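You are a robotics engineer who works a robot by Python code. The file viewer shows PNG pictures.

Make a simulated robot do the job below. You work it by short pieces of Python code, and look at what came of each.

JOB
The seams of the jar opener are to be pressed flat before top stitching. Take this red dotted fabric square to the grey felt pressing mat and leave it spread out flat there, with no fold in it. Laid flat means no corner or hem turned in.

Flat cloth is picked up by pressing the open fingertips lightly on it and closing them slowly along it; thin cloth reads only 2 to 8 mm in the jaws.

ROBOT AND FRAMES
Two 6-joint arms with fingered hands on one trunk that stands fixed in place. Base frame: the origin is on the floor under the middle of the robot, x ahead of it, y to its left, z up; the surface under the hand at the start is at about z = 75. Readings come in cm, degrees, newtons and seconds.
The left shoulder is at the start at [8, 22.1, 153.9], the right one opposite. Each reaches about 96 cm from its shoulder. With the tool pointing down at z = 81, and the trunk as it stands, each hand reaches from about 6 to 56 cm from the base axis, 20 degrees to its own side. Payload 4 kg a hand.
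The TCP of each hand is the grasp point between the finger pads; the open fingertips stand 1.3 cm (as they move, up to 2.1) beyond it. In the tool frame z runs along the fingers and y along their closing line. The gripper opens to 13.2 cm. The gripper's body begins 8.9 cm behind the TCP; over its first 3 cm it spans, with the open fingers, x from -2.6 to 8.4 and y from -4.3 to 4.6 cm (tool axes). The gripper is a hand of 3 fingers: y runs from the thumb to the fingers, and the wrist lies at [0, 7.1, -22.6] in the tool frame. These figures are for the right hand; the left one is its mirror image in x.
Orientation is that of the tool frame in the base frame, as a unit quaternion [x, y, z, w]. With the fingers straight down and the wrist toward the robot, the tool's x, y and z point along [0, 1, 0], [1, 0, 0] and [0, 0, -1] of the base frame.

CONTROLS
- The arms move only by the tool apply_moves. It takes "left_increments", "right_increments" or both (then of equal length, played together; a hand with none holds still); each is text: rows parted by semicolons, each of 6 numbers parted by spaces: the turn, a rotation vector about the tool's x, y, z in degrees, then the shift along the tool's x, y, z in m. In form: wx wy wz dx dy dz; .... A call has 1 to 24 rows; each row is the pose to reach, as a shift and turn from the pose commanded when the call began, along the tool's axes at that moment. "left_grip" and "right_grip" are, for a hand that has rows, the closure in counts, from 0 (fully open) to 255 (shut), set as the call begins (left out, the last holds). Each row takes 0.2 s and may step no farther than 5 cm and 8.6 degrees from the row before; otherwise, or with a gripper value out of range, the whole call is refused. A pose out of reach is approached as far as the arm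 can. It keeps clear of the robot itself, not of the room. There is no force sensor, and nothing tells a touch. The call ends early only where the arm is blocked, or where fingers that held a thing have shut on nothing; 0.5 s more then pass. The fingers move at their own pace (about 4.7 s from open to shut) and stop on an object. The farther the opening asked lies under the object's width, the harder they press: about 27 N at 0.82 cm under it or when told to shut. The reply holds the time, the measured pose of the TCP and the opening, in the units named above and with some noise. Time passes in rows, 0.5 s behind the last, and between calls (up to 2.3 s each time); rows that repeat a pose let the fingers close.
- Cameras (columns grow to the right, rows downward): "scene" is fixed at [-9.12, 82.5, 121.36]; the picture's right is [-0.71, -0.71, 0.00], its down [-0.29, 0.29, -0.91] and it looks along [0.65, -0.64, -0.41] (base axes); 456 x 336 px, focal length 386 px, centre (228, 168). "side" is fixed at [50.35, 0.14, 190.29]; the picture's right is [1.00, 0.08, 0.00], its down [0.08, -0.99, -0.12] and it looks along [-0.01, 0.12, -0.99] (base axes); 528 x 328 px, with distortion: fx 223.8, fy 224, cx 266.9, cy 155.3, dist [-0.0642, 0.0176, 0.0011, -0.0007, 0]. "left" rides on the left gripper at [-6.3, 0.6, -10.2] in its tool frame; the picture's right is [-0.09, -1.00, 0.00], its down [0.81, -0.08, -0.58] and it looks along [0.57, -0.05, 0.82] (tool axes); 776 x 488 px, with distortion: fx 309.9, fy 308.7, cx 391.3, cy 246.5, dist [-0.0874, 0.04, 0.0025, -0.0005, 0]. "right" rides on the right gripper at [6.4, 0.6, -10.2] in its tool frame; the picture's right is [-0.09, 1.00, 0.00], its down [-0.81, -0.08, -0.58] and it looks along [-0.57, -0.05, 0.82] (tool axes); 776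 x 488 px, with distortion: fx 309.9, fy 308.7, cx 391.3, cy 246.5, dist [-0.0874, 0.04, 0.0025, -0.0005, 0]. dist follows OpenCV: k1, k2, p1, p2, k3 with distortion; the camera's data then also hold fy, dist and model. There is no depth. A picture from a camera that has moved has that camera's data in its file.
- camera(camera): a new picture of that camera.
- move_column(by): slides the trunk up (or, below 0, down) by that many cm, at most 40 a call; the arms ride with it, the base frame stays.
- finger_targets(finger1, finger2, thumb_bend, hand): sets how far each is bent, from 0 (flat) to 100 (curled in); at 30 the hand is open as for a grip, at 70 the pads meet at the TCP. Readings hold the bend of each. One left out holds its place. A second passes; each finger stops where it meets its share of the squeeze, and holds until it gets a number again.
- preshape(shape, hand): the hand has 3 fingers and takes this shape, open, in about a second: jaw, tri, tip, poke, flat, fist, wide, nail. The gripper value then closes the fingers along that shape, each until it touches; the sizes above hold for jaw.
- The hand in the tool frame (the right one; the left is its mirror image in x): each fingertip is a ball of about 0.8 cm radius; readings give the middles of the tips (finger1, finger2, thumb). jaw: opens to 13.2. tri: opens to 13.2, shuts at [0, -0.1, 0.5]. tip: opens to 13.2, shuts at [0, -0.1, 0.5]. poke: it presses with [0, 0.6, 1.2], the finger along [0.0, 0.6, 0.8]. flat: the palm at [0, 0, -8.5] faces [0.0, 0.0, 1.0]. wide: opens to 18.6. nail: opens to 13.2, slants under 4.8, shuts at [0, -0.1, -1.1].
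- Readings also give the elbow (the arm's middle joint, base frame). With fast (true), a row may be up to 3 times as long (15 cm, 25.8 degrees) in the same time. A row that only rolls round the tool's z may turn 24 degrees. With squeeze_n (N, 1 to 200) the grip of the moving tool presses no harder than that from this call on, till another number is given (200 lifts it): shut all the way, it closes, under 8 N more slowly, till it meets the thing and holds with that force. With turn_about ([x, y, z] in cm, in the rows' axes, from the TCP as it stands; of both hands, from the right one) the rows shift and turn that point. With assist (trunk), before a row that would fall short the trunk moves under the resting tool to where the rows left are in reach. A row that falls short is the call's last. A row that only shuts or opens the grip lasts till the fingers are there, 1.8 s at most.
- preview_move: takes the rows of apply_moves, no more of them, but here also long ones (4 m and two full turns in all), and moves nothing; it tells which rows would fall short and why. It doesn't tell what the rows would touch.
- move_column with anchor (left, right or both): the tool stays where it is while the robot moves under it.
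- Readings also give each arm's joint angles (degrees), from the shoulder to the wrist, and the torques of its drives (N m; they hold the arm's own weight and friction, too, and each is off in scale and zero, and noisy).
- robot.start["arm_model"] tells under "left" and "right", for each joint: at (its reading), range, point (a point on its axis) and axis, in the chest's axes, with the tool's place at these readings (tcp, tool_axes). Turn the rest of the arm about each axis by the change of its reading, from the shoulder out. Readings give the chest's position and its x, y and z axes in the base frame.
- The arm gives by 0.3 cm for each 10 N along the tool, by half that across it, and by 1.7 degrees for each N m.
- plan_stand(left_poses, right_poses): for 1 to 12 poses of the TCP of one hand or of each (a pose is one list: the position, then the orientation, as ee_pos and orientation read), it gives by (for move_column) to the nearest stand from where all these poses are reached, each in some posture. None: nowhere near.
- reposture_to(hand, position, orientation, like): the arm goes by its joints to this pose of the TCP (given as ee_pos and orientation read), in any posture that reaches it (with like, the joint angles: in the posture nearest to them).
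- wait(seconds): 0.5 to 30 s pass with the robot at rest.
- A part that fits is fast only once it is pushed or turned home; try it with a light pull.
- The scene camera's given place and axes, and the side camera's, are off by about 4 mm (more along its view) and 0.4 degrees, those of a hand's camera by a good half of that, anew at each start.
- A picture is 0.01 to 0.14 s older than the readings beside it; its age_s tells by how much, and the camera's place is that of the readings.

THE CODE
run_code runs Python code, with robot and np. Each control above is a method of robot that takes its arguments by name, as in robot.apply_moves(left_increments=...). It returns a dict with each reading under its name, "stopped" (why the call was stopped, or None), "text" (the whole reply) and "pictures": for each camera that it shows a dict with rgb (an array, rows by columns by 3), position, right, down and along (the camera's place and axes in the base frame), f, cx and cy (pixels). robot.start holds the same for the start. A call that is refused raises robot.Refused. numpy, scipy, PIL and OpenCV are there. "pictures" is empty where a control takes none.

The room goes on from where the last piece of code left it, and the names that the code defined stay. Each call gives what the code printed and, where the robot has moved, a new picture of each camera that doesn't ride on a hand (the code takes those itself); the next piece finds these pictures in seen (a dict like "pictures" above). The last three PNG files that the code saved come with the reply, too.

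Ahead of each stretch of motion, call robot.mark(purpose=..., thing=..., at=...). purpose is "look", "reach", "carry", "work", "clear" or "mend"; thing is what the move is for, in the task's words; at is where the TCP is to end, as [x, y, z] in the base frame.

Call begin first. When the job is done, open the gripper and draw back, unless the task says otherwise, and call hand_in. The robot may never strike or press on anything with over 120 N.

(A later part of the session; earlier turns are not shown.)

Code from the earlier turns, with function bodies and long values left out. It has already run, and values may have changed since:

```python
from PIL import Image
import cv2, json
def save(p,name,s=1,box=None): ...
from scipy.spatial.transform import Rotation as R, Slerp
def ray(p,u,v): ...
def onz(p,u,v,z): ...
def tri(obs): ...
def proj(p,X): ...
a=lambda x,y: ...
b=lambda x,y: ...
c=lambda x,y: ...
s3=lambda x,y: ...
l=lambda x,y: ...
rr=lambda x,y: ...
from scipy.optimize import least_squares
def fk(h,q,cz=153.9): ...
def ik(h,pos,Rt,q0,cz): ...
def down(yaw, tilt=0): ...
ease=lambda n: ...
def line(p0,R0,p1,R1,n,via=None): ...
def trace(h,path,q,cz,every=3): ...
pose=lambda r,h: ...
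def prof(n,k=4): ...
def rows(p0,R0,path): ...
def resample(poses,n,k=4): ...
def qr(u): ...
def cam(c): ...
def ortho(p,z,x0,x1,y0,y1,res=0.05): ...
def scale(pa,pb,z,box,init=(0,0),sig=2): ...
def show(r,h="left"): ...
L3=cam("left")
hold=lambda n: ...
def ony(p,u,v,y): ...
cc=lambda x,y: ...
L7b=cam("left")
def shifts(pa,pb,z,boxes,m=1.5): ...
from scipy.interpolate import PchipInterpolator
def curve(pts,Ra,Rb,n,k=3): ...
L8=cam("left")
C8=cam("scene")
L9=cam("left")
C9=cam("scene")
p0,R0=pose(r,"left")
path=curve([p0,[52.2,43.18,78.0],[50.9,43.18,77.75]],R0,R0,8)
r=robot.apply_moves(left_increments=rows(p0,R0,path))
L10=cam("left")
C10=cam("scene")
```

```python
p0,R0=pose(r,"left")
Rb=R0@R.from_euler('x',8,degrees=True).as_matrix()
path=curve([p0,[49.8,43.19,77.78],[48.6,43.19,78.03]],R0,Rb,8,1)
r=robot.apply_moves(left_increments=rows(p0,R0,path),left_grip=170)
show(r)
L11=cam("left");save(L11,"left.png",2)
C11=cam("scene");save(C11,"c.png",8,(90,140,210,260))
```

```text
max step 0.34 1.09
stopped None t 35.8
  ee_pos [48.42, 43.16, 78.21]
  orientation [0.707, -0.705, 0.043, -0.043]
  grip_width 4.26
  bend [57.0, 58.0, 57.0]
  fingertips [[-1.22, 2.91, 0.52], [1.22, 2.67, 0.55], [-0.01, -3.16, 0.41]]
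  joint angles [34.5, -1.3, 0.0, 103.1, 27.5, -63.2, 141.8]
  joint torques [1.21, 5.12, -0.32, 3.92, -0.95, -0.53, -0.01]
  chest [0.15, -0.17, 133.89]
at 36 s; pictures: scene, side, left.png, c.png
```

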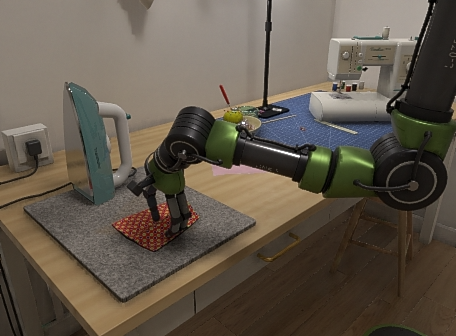

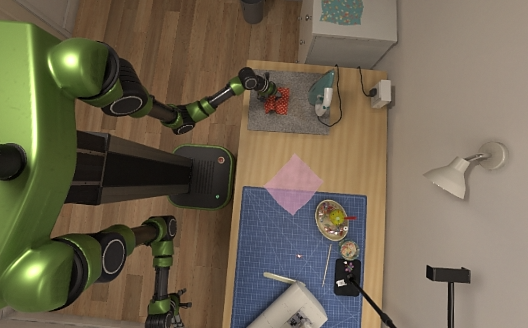

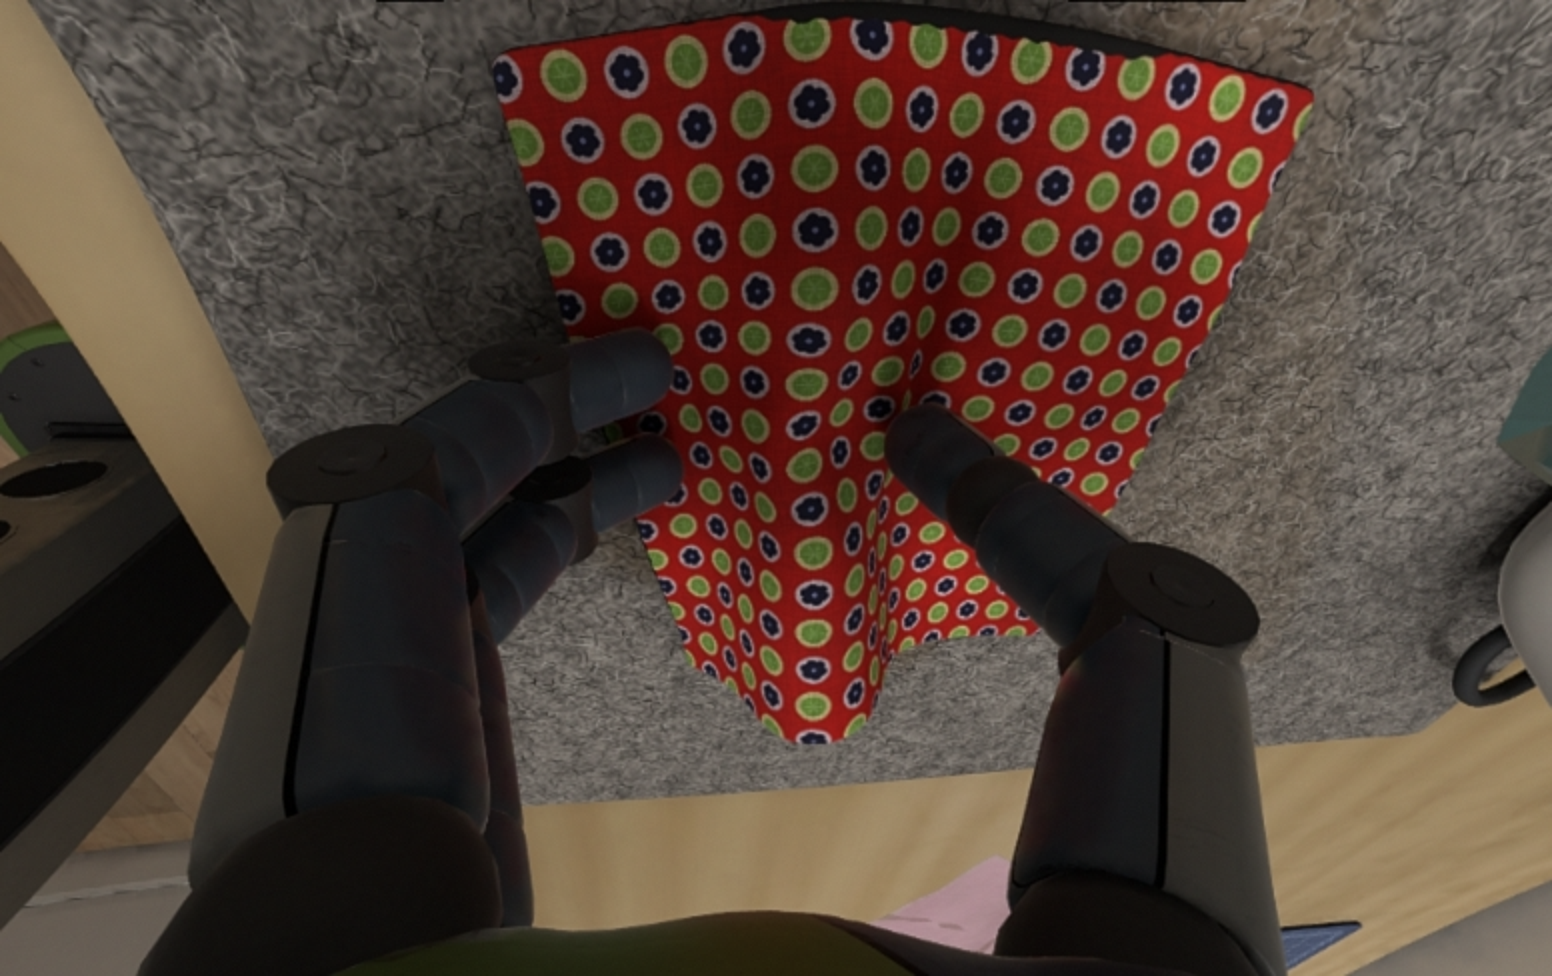

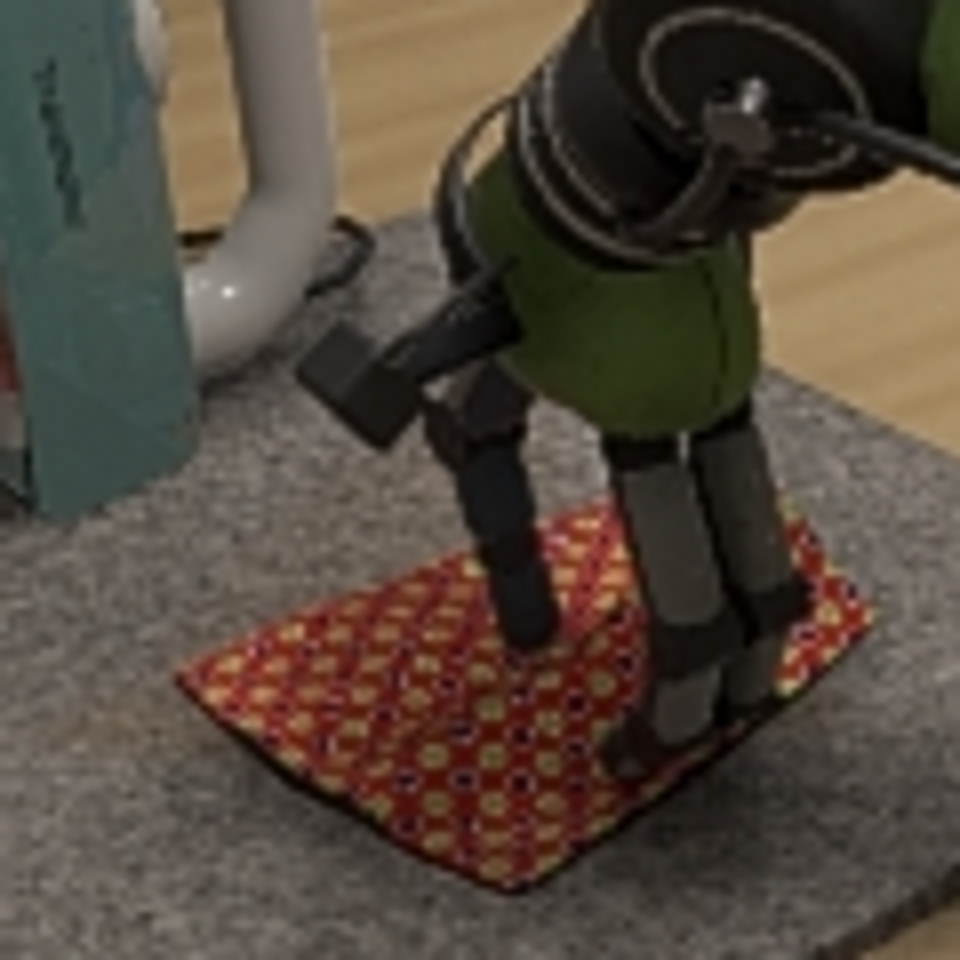

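```python
e1=onz(L11,567/2,335/2,76.6);e2=onz(L11,640/2,522/2,76.6)
print("near edge",onz(L11,495/2,62/2,77),e1,e2,onz(L11,690/2,665/2,77),"far",onz(L11,1313/2,92/2,76.4),onz(L11,1112/2,512/2,76.4))
sk=np.degrees(np.arctan2(e2[0]-e1[0],e1[1]-e2[1]));print("skew",sk)
p0,R0=pose(r,"left")
Rb=R.from_euler('z',-float(np.clip(sk*.8,0,7)),degrees=True).as_matrix()@R0@R.from_euler('x',4,degrees=True).as_matrix()
robot.mark(purpose="work",thing="red dotted fabric square",at=(p0+[-1.1,0,.44]).round(1).tolist())
path=curve([p0,p0+[-.55,0,.21],p0+[-1.1,0,.44]],R0,Rb,4,1)
r=robot.apply_moves(left_increments=rows(p0,R0,path),left_grip=131)
show(r)
L12=cam("left");save(L12,"left.png",2)
C12=cam("scene");save(C12,"c.png",8,(90,150,220,270))
```

```text
near edge [43.84 49.42 77.  ] [44.44 45.02 76.6 ] [45.68 40.49 76.6 ] [46.88 35.79 77.  ] far [57.94 50.41 76.4 ] [58.04 40.7  76.4 ]
skew 15.232538001821059
max step 0.36 2.42
stopped None t 37.3
  ee_pos [47.42, 43.02, 78.7]
  orientation [-0.663, 0.742, -0.072, 0.062]
  grip_width 6.83
  bend [48.0, 48.0, 51.0]
  fingertips [[-1.2, 4.35, 0.48], [1.24, 4.52, 0.48], [-0.01, -4.11, 0.41]]
  joint angles [38.6, -3.1, 0.0, 104.7, 37.1, -65.9, 130.6]
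  joint torques [1.36, 4.1, -0.06, 3.11, -1.1, 0.22, -0.4]
  chest [0.15, -0.17, 133.83]
at 37 s; pictures: scene, side, left.png, c.png
```

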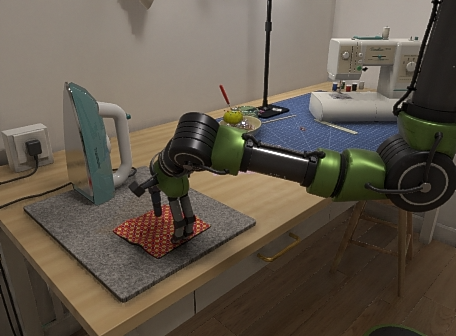

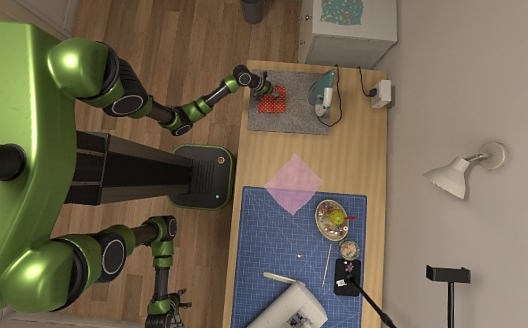

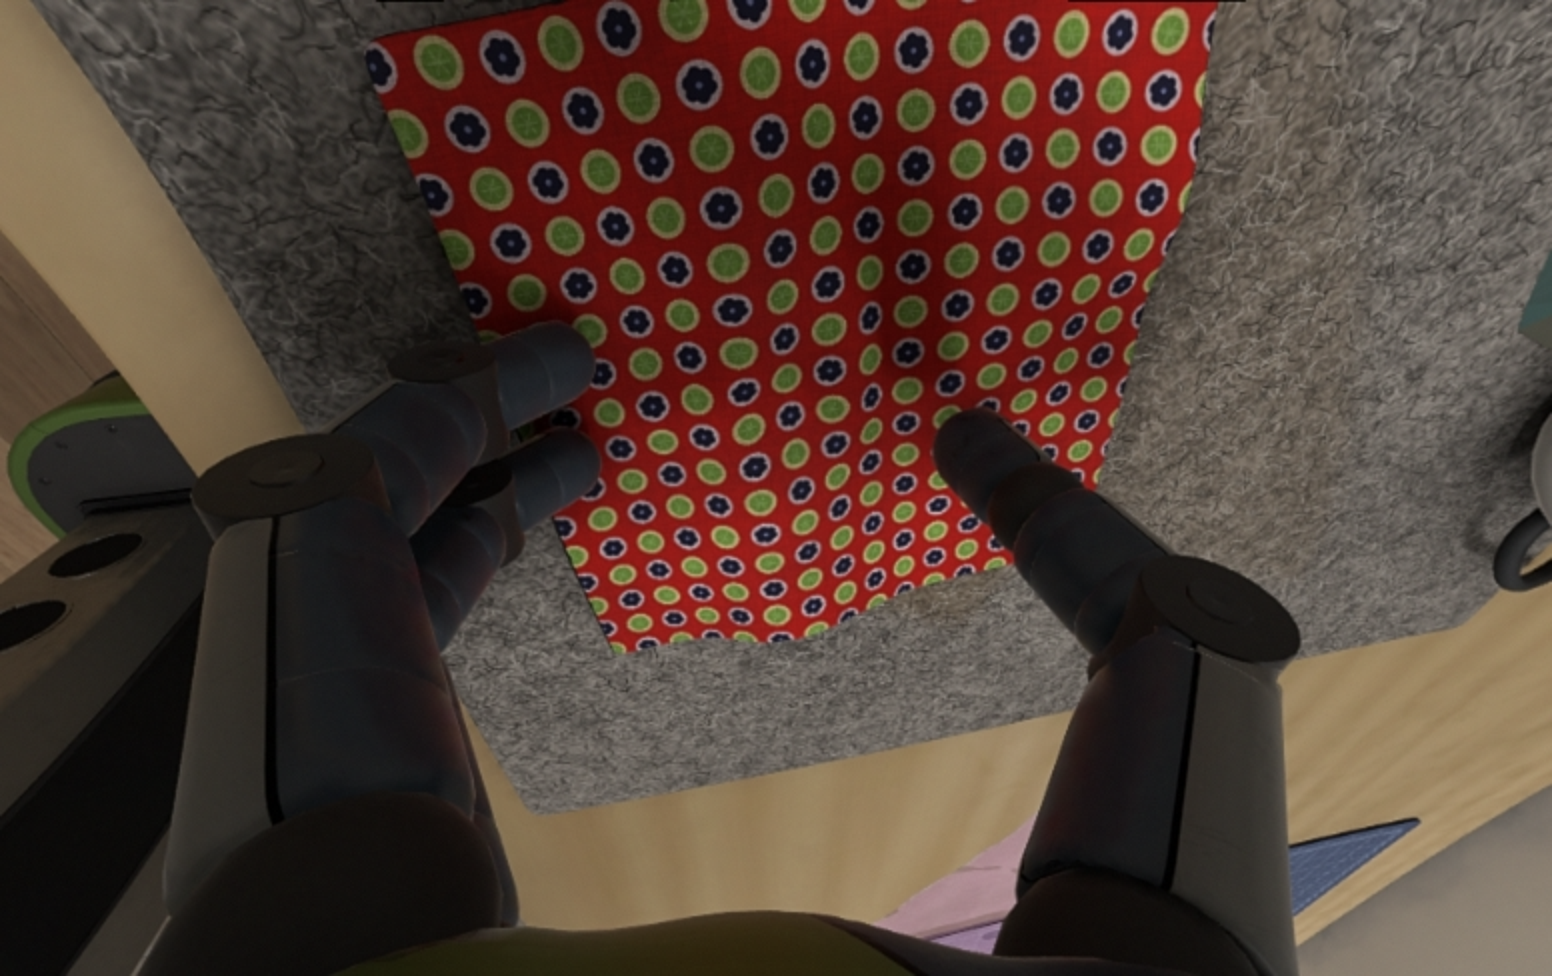

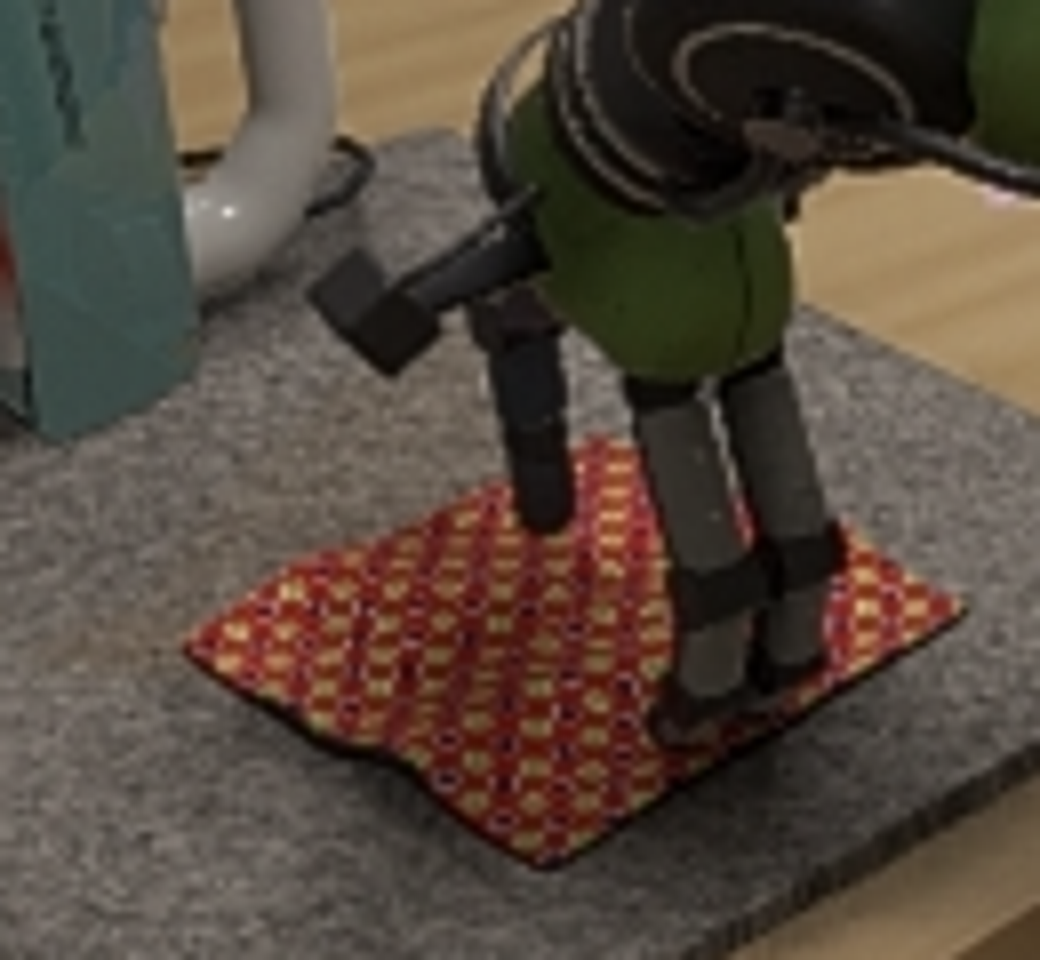

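```python
L13=cam("left");save(L13,"left.png",2)
def avg(c,n=6):
    ps=[cam(c) for _ in range(n)];p=dict(ps[-1]);p["rgb"]=np.mean([np.asarray(q["rgb"],float) for q in ps],0);return p
C13=avg("scene");save(C13,"c.png",10,(100,180,220,270))
Image.fromarray(np.hstack([ortho(p,76.45,36,62,31,57,.04) for p in(L13,C13)])).save("o.png")
```

```text
at 37 s; pictures: left.png, c.png, o.png
```

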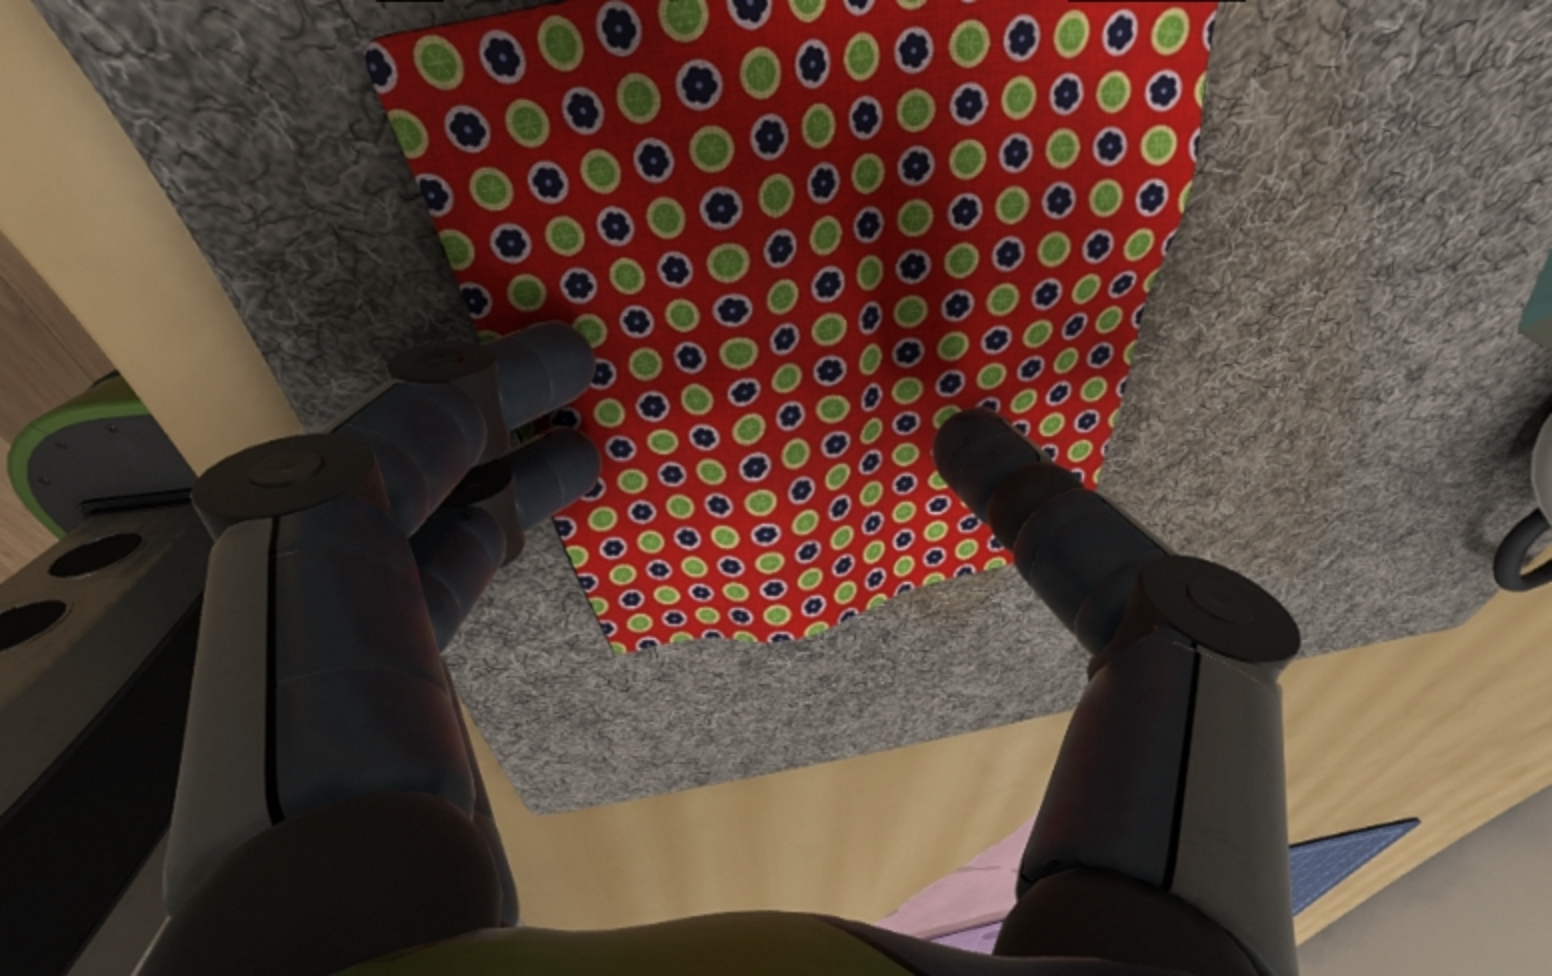

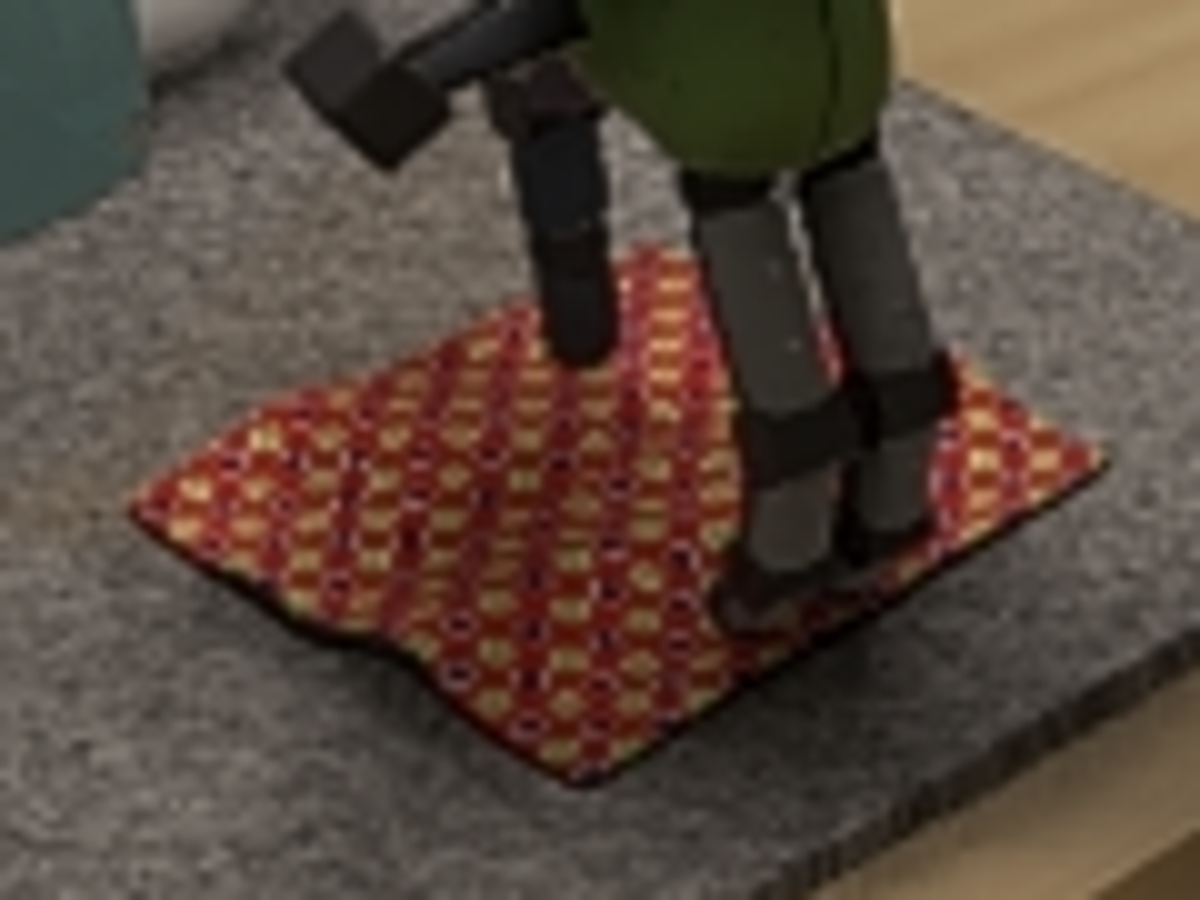

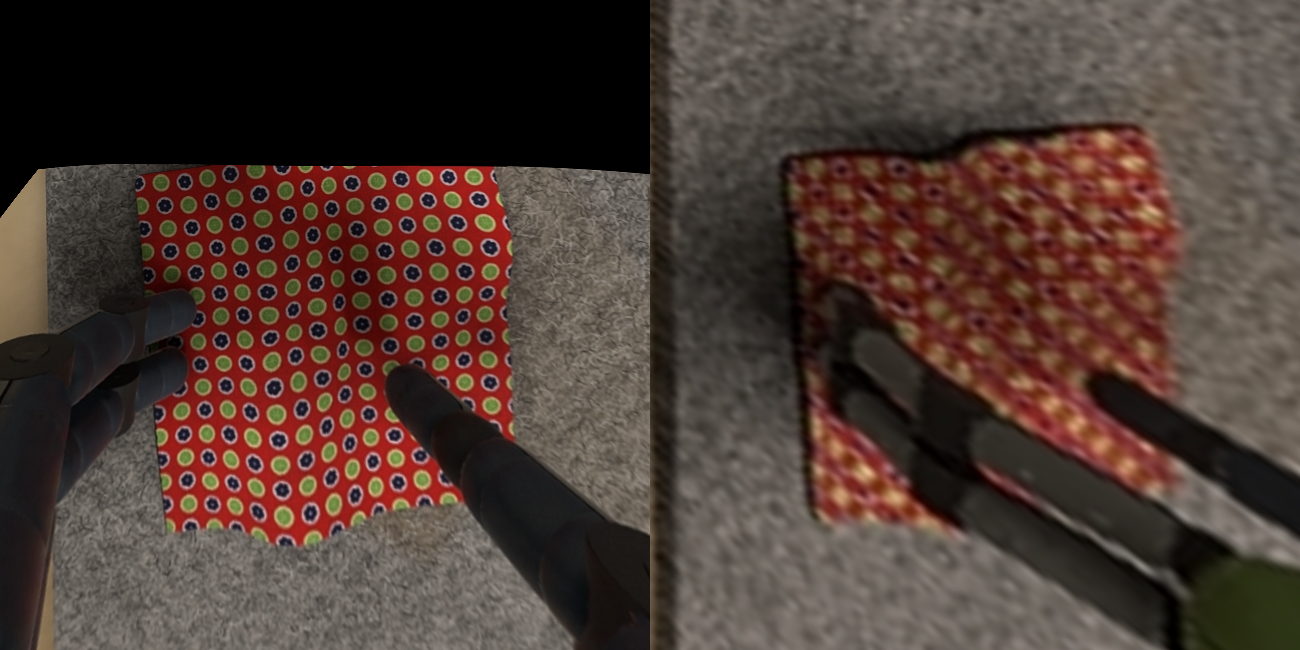

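```python
r=robot.wait(seconds=1.5);show(r)
L14=cam("left")
C14=avg("scene");save(C14,"c.png",10,(100,180,220,270))
Image.fromarray(np.hstack([ortho(p,76.45,36,62,31,57,.04) for p in(L13,L14)])).save("o.png")
```

```text
stopped None t 38.8
  ee_pos [47.2, 43.19, 78.59]
  orientation [-0.662, 0.744, -0.07, 0.06]
  grip_width 6.43
  bend [51.0, 50.0, 51.0]
  fingertips [[-1.27, 4.04, 0.49], [1.13, 4.15, 0.53], [-0.01, -4.11, 0.41]]
  joint angles [38.7, -3.1, 0.0, 104.6, 37.1, -66.2, 130.5]
  joint torques [0.18, 7.01, 0.07, 4.11, -0.09, 0.93, -0.2]
  chest [0.0, -0.14, 133.98]
at 39 s; pictures: scene, side, c.png, o.png
```

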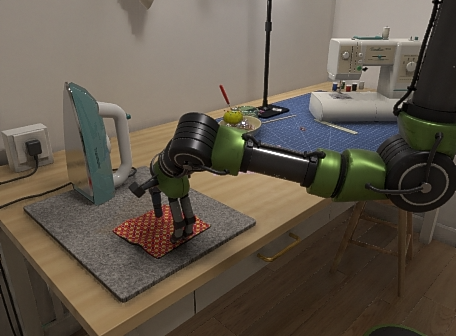

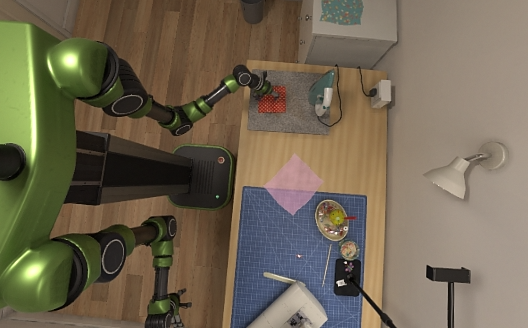

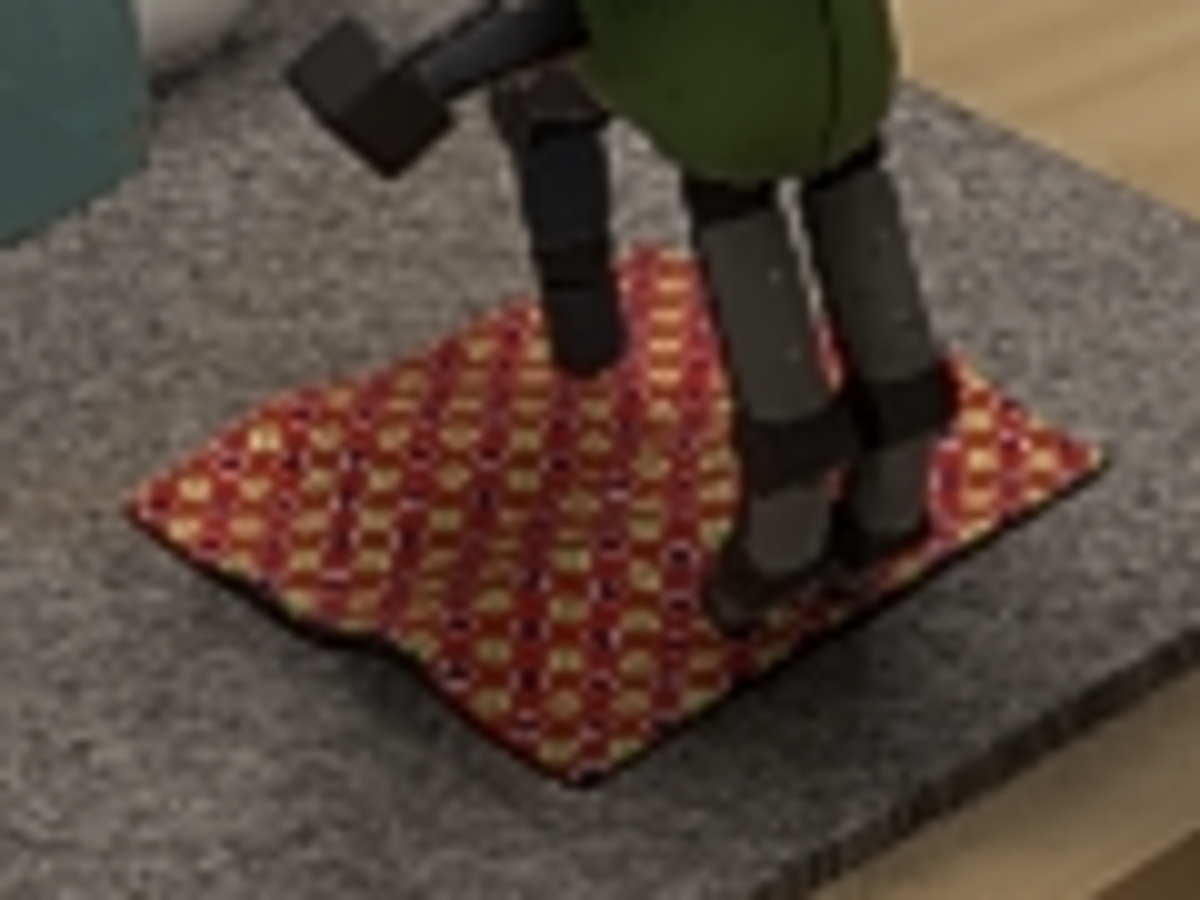

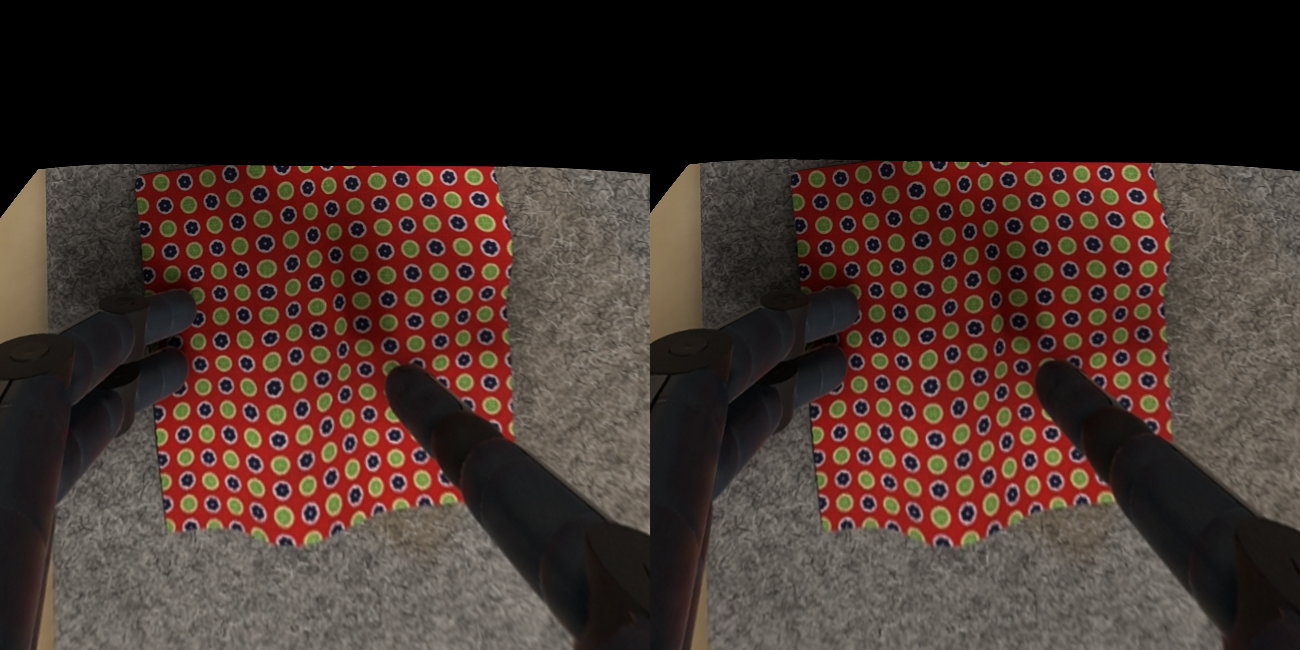

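```python
from scipy import ndimage as ndi
from scipy.sparse import lil_matrix
def dots(p,z,box,res=.025):
    O=ortho(p,z,*box,res).astype(float);ratio=(O[:,:,1]+O[:,:,2]+6)/(O[:,:,0]+6)
    red=cv2.GaussianBlur(ratio,(0,0),1)<0.95
    lab,n=ndi.label(~red);out=[]
    for i,sl in enumerate(ndi.find_objects(lab)):
        m=lab[sl]==i+1;A=m.sum()*res*res
        if .15<A<.6 and max(m.shape)*res<1.0:
            cy,cx=ndi.center_of_mass(m);out.append([box[0]+(sl[1].start+cx)*res,box[3]-(sl[0].start+cy)*res,z])
    return np.array(out)
def grid(D,ang):
    ex=np.array([np.cos(ang),np.sin(ang),0]);ey=np.array([-np.sin(ang),np.cos(ang),0])
    s=int(np.argmin(np.linalg.norm(D-D.mean(0),axis=1)));G={(0,0):s};st=[(0,0)];used={s}
    while st:
        k=st.pop(0)
        for d in((1,0),(-1,0),(0,1),(0,-1)):
            kk=(k[0]+d[0],k[1]+d[1])
            if kk in G: continue
            e=np.linalg.norm(D-(D[G[k]]+.97*(d[0]*ex+d[1]*ey)),axis=1);j=int(e.argmin())
            if e[j]<.45 and j not in used: G[kk]=j;used.add(j);st.append(kk)
    return G
def shape(p,z,box,ang,sp):
    D=dots(p,z,box);G=grid(D,np.radians(ang));ks=list(G);ix={k:i for i,k in enumerate(ks)};D=D[[G[k] for k in ks]]
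    o=np.array(p["position"]);V=(D-o)/(D[:,2]-o[2])[:,None]
    E=[(ix[k],ix[(k[0]+d[0],k[1]+d[1])],sp*np.hypot(*d)) for k in ks for d in((1,0),(0,1),(1,1),(1,-1)) if (k[0]+d[0],k[1]+d[1]) in ix]
    T=[(ix[(k[0]-d[0],k[1]-d[1])],ix[k],ix[(k[0]+d[0],k[1]+d[1])]) for k in ks for d in((1,0),(0,1)) if (k[0]+d[0],k[1]+d[1]) in ix and (k[0]-d[0],k[1]-d[1]) in ix]
    E=np.array(E);T=np.array(T);i,j=E[:,0].astype(int),E[:,1].astype(int)
    def f(h):
        X=D+V*h[:,None];return np.r_[np.linalg.norm(X[i]-X[j],axis=1)-E[:,2],.08*(h[T[:,0]]-2*h[T[:,1]]+h[T[:,2]])]
    h=least_squares(f,np.zeros(len(D))).x
    return ks,D+V*h[:,None]
def table(ks,X,z):
    M={k:x for k,x in zip(ks,X)};I=sorted({k[0] for k in ks});J=sorted({k[1] for k in ks},reverse=True)
    print("      "+" ".join(f"{np.mean([M[k][0] for k in ks if k[0]==i]):4.0f}" for i in I))
    for j in J: print(f"{np.mean([M[k][1] for k in ks if k[1]==j]):5.1f} "+" ".join(f"{(M[(i,j)][2]-z)*10:4.0f}" if (i,j) in M else "   ." for i in I))
D=dots(L3,75.45,(50,69,-42,-23));G=grid(D,np.radians(-4))
sps=[np.mean([np.linalg.norm(D[G[k]]-D[G[(k[0]+d[0],k[1]+d[1])]]) for k in G if (k[0]+d[0],k[1]+d[1]) in G]) for d in((1,0),(0,1))];print(sps)
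SP=float(np.mean(sps))
table(*shape(L3,75.45,(50,69,-42,-23),-4,SP),75.45)
table(*shape(L14,76.45,(39,60,33,53),5,SP),76.45)
```

```text
[np.float64(0.9498579104811685), np.float64(0.9864929947877293)]
        53   54   55   56   57   58   59   60   61   62   63   64   65   66   66
-26.3    1    1    1    .    .    .    .    .    .    .   -0    1    2    3    .
-27.3    1    2    2    2    .    .    .    .    .    .   -0    0    2    4    8
-28.2    1    1    1    1    2    2    3    4    5    6    1   -2   -0    2    4
-29.2    1    1    1    1    1    1    2    2    3    4    4   -1   -2   -0    1
-30.1    0   -0    0    1    1    0    0    1    2    2    3    1   -2   -1    .
-31.1    0   -1   -0   -0   -0   -0   -0    0    0    0    1    1   -0   -2    .
-32.1    0   -1   -0   -0   -1   -0    .    .   -1   -1    0    0   -0   -2    .
-33.1    0   -0   -1   -1   -1    .    .    .   -1   -1   -0    0   -0   -2    .
-34.1    0   -1   -1   -1    .    .    .    .   -1   -1   -0    0   -0   -1    .
-35.1   -0   -1   -1    .    .    .    .   -1   -1   -0   -0    0   -0   -1    .
-36.2   -1   -1    .    .    .    .    .   -1   -1   -0   -0   -0   -1   -2    .
-37.2   -1    .    .    .    .    .   -1   -1   -1   -0   -0   -1   -1   -2   -3
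-38.3    .    .    .    .    .    .   -1   -1   -0   -0    0   -0   -1   -2   -3
-39.2    .    .    .    .    .    0    1    1    1    1    1    1   -0   -1   -2
        43   44   45   46   47   48   49   50   51   52   53   54   55   56
 50.0    0    1    2    4    .    .    .    .    .    .    .    .    .    .
 49.6   -2   -1    0    3    4    5    2   -1   -3   -2   -2   -3   -3   -3
 48.7   -3   -2   -0    3    5    5    2   -1   -2   -1   -1   -1   -1   -0
 47.7   -3   -2    0    4    6    5    2   -1   -1   -0    0    0    1    3
 46.8   -3   -2    1    5    6    5    2   -1   -1    0    1    2    3    5
 46.0    .    .    2    4    5    4    2   -1   -1    0    1    3    4    4
 45.0    .    .    1    3    4    2    1   -1   -2    0    1    3    2    2
 44.0    .    1    2    3    3    1    1   -1   -2   -0    1    1    1   -0
 43.1    .    .    1    3    3    1    1   -1   -2   -1   -0    0   -1   -1
 42.1    .   -1   -0    2    4    2    1   -1   -3    .    .   -1   -2   -1
 41.0   -2   -1   -0    3    5    4    1   -2   -3    .    .    .   -2   -1
 40.0   -2   -1    1    4    6    5    2   -2   -3    .    .    .    .   -2
 39.0   -2   -1    1    4    6    5    2   -1   -3    .    .    .    .    .
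 38.1   -2   -1    1    4    6    5    3   -0   -3   -3    .    .    .    .
 37.2   -2   -1    1    4    7    6    4    1   -2   -3   -3    .    .    .
at 39 s; pictures: none, as the robot has not moved
```

```python
ks,X=shape(L14,76.45,(39,60,33,53),5,SP)
def crest(y0,y1,x0=44,x1=51):
    m=(X[:,1]>y0)&(X[:,1]<y1)&(X[:,0]>x0)&(X[:,0]<x1);w=np.clip(X[m,2]-76.7,0,None);return (X[m]*w[:,None]).sum(0)/w.sum()
c1,c2,c3=crest(45.5,50),crest(36,41),crest(43,50,53,58);print(c1,c2,c3)
p0,R0=pose(r,"left")
t1=np.array([c1[0]+4.1,47.2,77.8]);Rv=down(180,-0.7)
robot.mark(purpose="work",thing="red dotted fabric square",at=t1.round(1).tolist())
def hop(a,b,top): 
    a=np.array(a);b=np.array(b);m=lambda u,z:[*(a+(b-a)*u)[:2],z]
    return [a,m(.03,top-.7),m(.5,top),m(.98,top-.7),b]
path=curve(hop(p0,t1,80.3),R0,Rv,12)
r=robot.apply_moves(left_increments=rows(p0,R0,path))
show(r)
L15=cam("left");save(L15,"left.png",2)
C15=avg("scene");save(C15,"c.png",10,(100,180,220,270))
table(*shape(L15,76.45,(39,60,33,53),5,SP),76.45)
```

```text
[46.94 47.42 76.97] [47.64 38.56 76.99] [55.13 46.84 76.85]
max step 1.09 1.39
stopped None t 41.4
  ee_pos [51.1, 47.15, 77.79]
  orientation [-0.707, 0.707, 0.001, 0.001]
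  grip_width 6.33
  bend [51.0, 51.0, 51.0]
  fingertips [[-1.27, 4.04, 0.49], [1.21, 3.97, 0.51], [0.01, -3.97, 0.42]]
  joint angles [34.8, 9.0, 0.0, 92.1, 23.2, -68.3, 142.8]
  joint torques [0.08, 9.94, -0.33, 3.77, -0.6, 0.34, 0.01]
  chest [0.05, -0.14, 134.0]
        43   44   45   46   47   48   49   50   51   52   53   54   55   56
 50.6   -0   -0   -1   -1    .    .    .    .    .    .    .   -1    2    6
 49.7   -2   -2   -2   -2   -2   -2   -3   -3   -2   -2   -2   -2   -0    3
 49.0   -3    .    .    .    .    .   -4   -4   -2   -1   -2   -3   -2    2
 48.1    .    .    .    .    .    .   -3   -3   -2   -1   -2   -3   -3    .
 47.1    .    .    .    .    .    .   -2   -3   -1   -1   -3   -4    .    .
 46.2    .    .    .    .    .    .   -1   -3   -1   -1   -2   -3    .    .
 45.2    .    .    .    .    .   -2   -1   -2   -2   -1   -2   -3   -3    .
 44.3    .    .    .    .    1   -1   -0   -2   -2   -2   -2   -2   -3   -2
 43.3    .    .    .    2    3   -0    0   -2   -2   -2   -2   -2   -3   -2
 42.3    .    .   -1    3    4    2    1   -2   -3   -2   -3   -3   -3   -2
 41.3    .   -2    0    4    6    4    1   -3   -4   -3   -3   -4   -4   -2
 40.3   -2   -1    1    5    7    6    2   -2   -4   -3   -3   -4   -4   -3
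 39.3   -2   -0    2    6    8    7    3   -1   -4   -4   -4   -4   -4   -3
 38.4   -2    0    3    7    9    7    .   -0   -3   -4   -4   -4   -4   -4
 37.5   -1    1    3    .    .    .    .    .   -2   -4   -4   -4   -4   -4
at 41 s; pictures: scene, side, left.png, c.png
```

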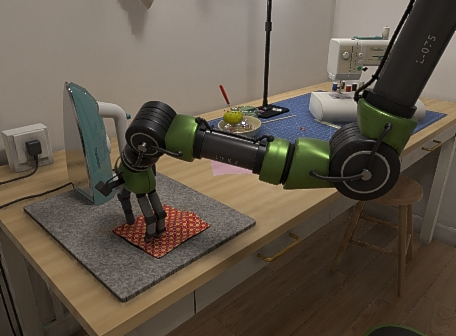

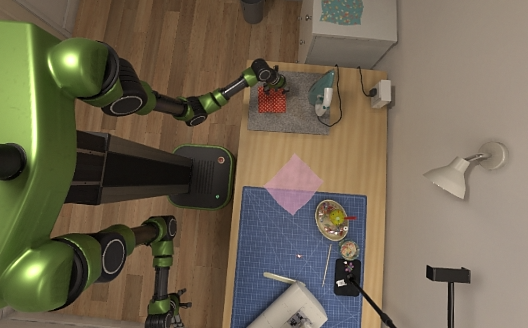

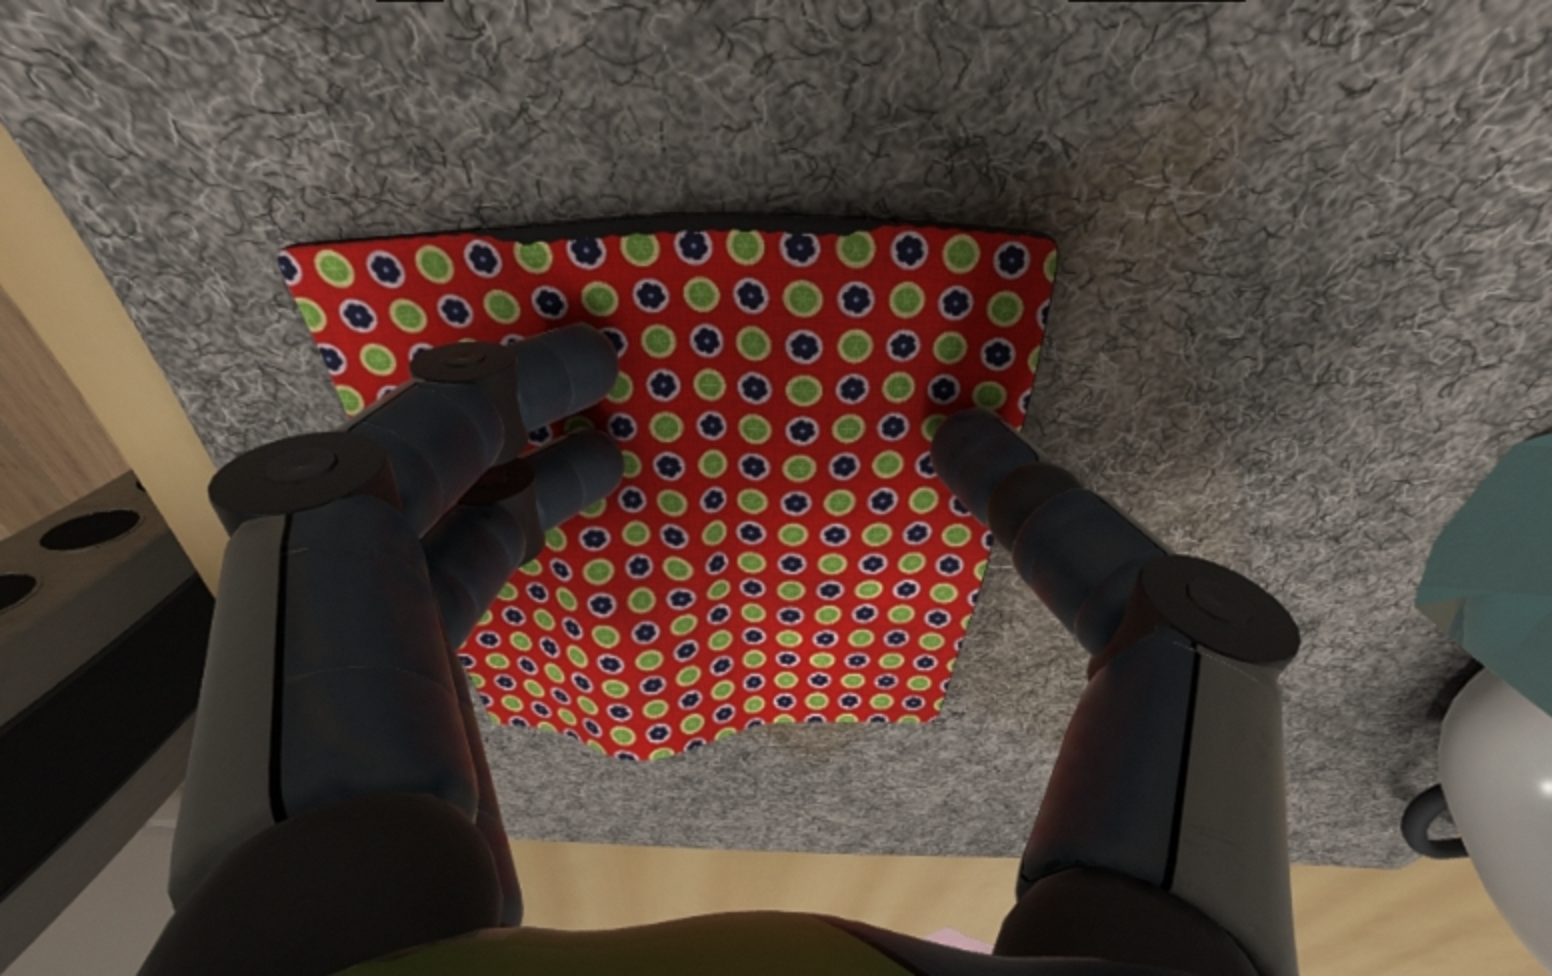

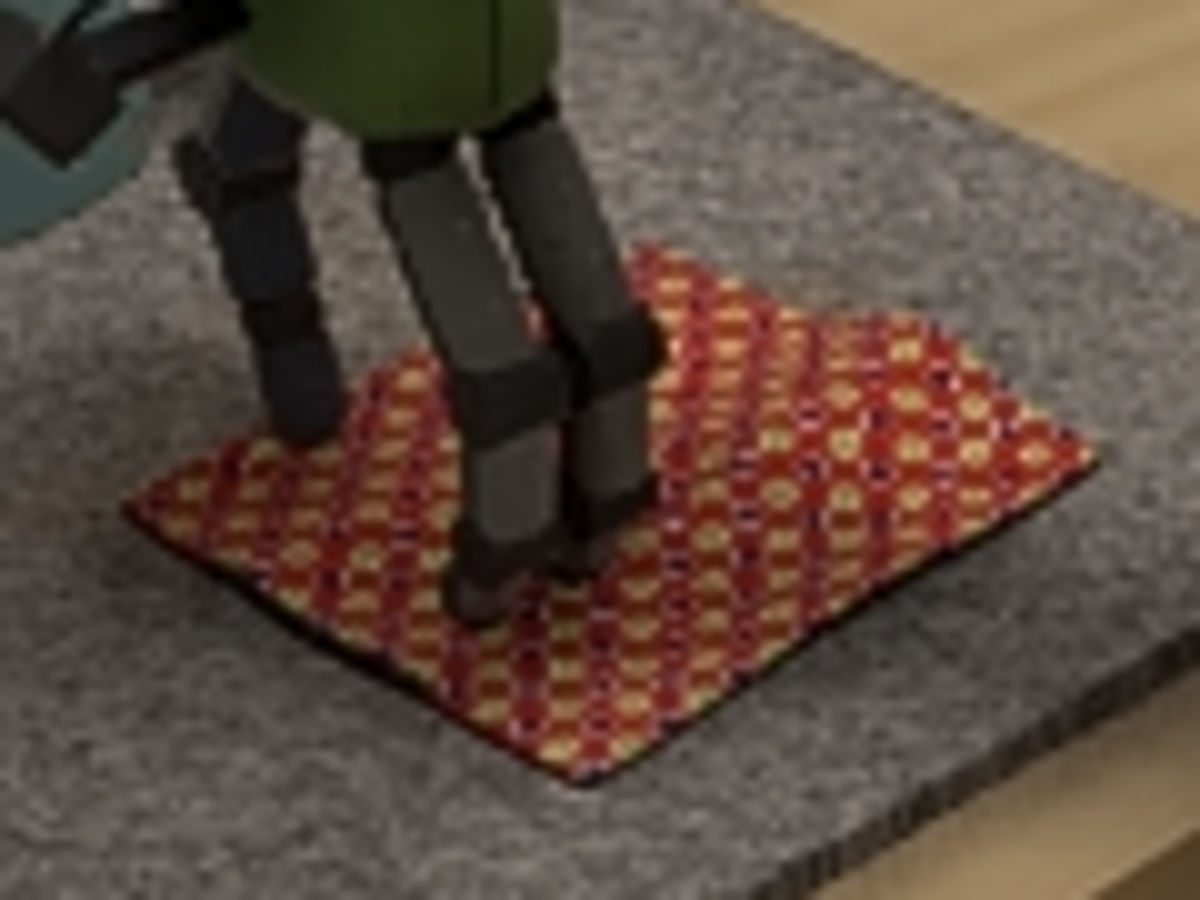

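```python
ks,X=shape(L15,76.45,(39,60,33,53),5,SP);c2=crest(36,41);print(c2)
p0,R0=pose(r,"left")
t2=np.array([c2[0]+4.0,38.8,77.93])
robot.mark(purpose="work",thing="red dotted fabric square",at=t2.round(1).tolist())
path=curve(hop(p0,t2,80.0),R0,down(183,1.8),12)
r=robot.apply_moves(left_increments=rows(p0,R0,path))
show(r)
L16=cam("left");save(L16,"left.png",1.5)
C16=avg("scene");save(C16,"c.png",10,(100,180,220,270))
```

```text
[47.24 39.03 77.14]
max step 1.42 0.37
stopped None t 44.1
  ee_pos [51.28, 38.89, 77.82]
  orientation [0.725, -0.689, 0.011, -0.008]
  grip_width 6.39
  bend [51.0, 50.0, 51.0]
  fingertips [[-1.27, 4.04, 0.49], [1.21, 3.97, 0.51], [0.03, -4.14, 0.41]]
  joint angles [24.9, 1.9, 0.0, 100.6, 16.2, -64.1, 156.1]
  joint torques [0.09, 8.99, -0.12, 5.02, -0.11, 0.4, -0.05]
  chest [0.09, -0.08, 133.97]
at 44 s; pictures: scene, side, left.png, c.png
```

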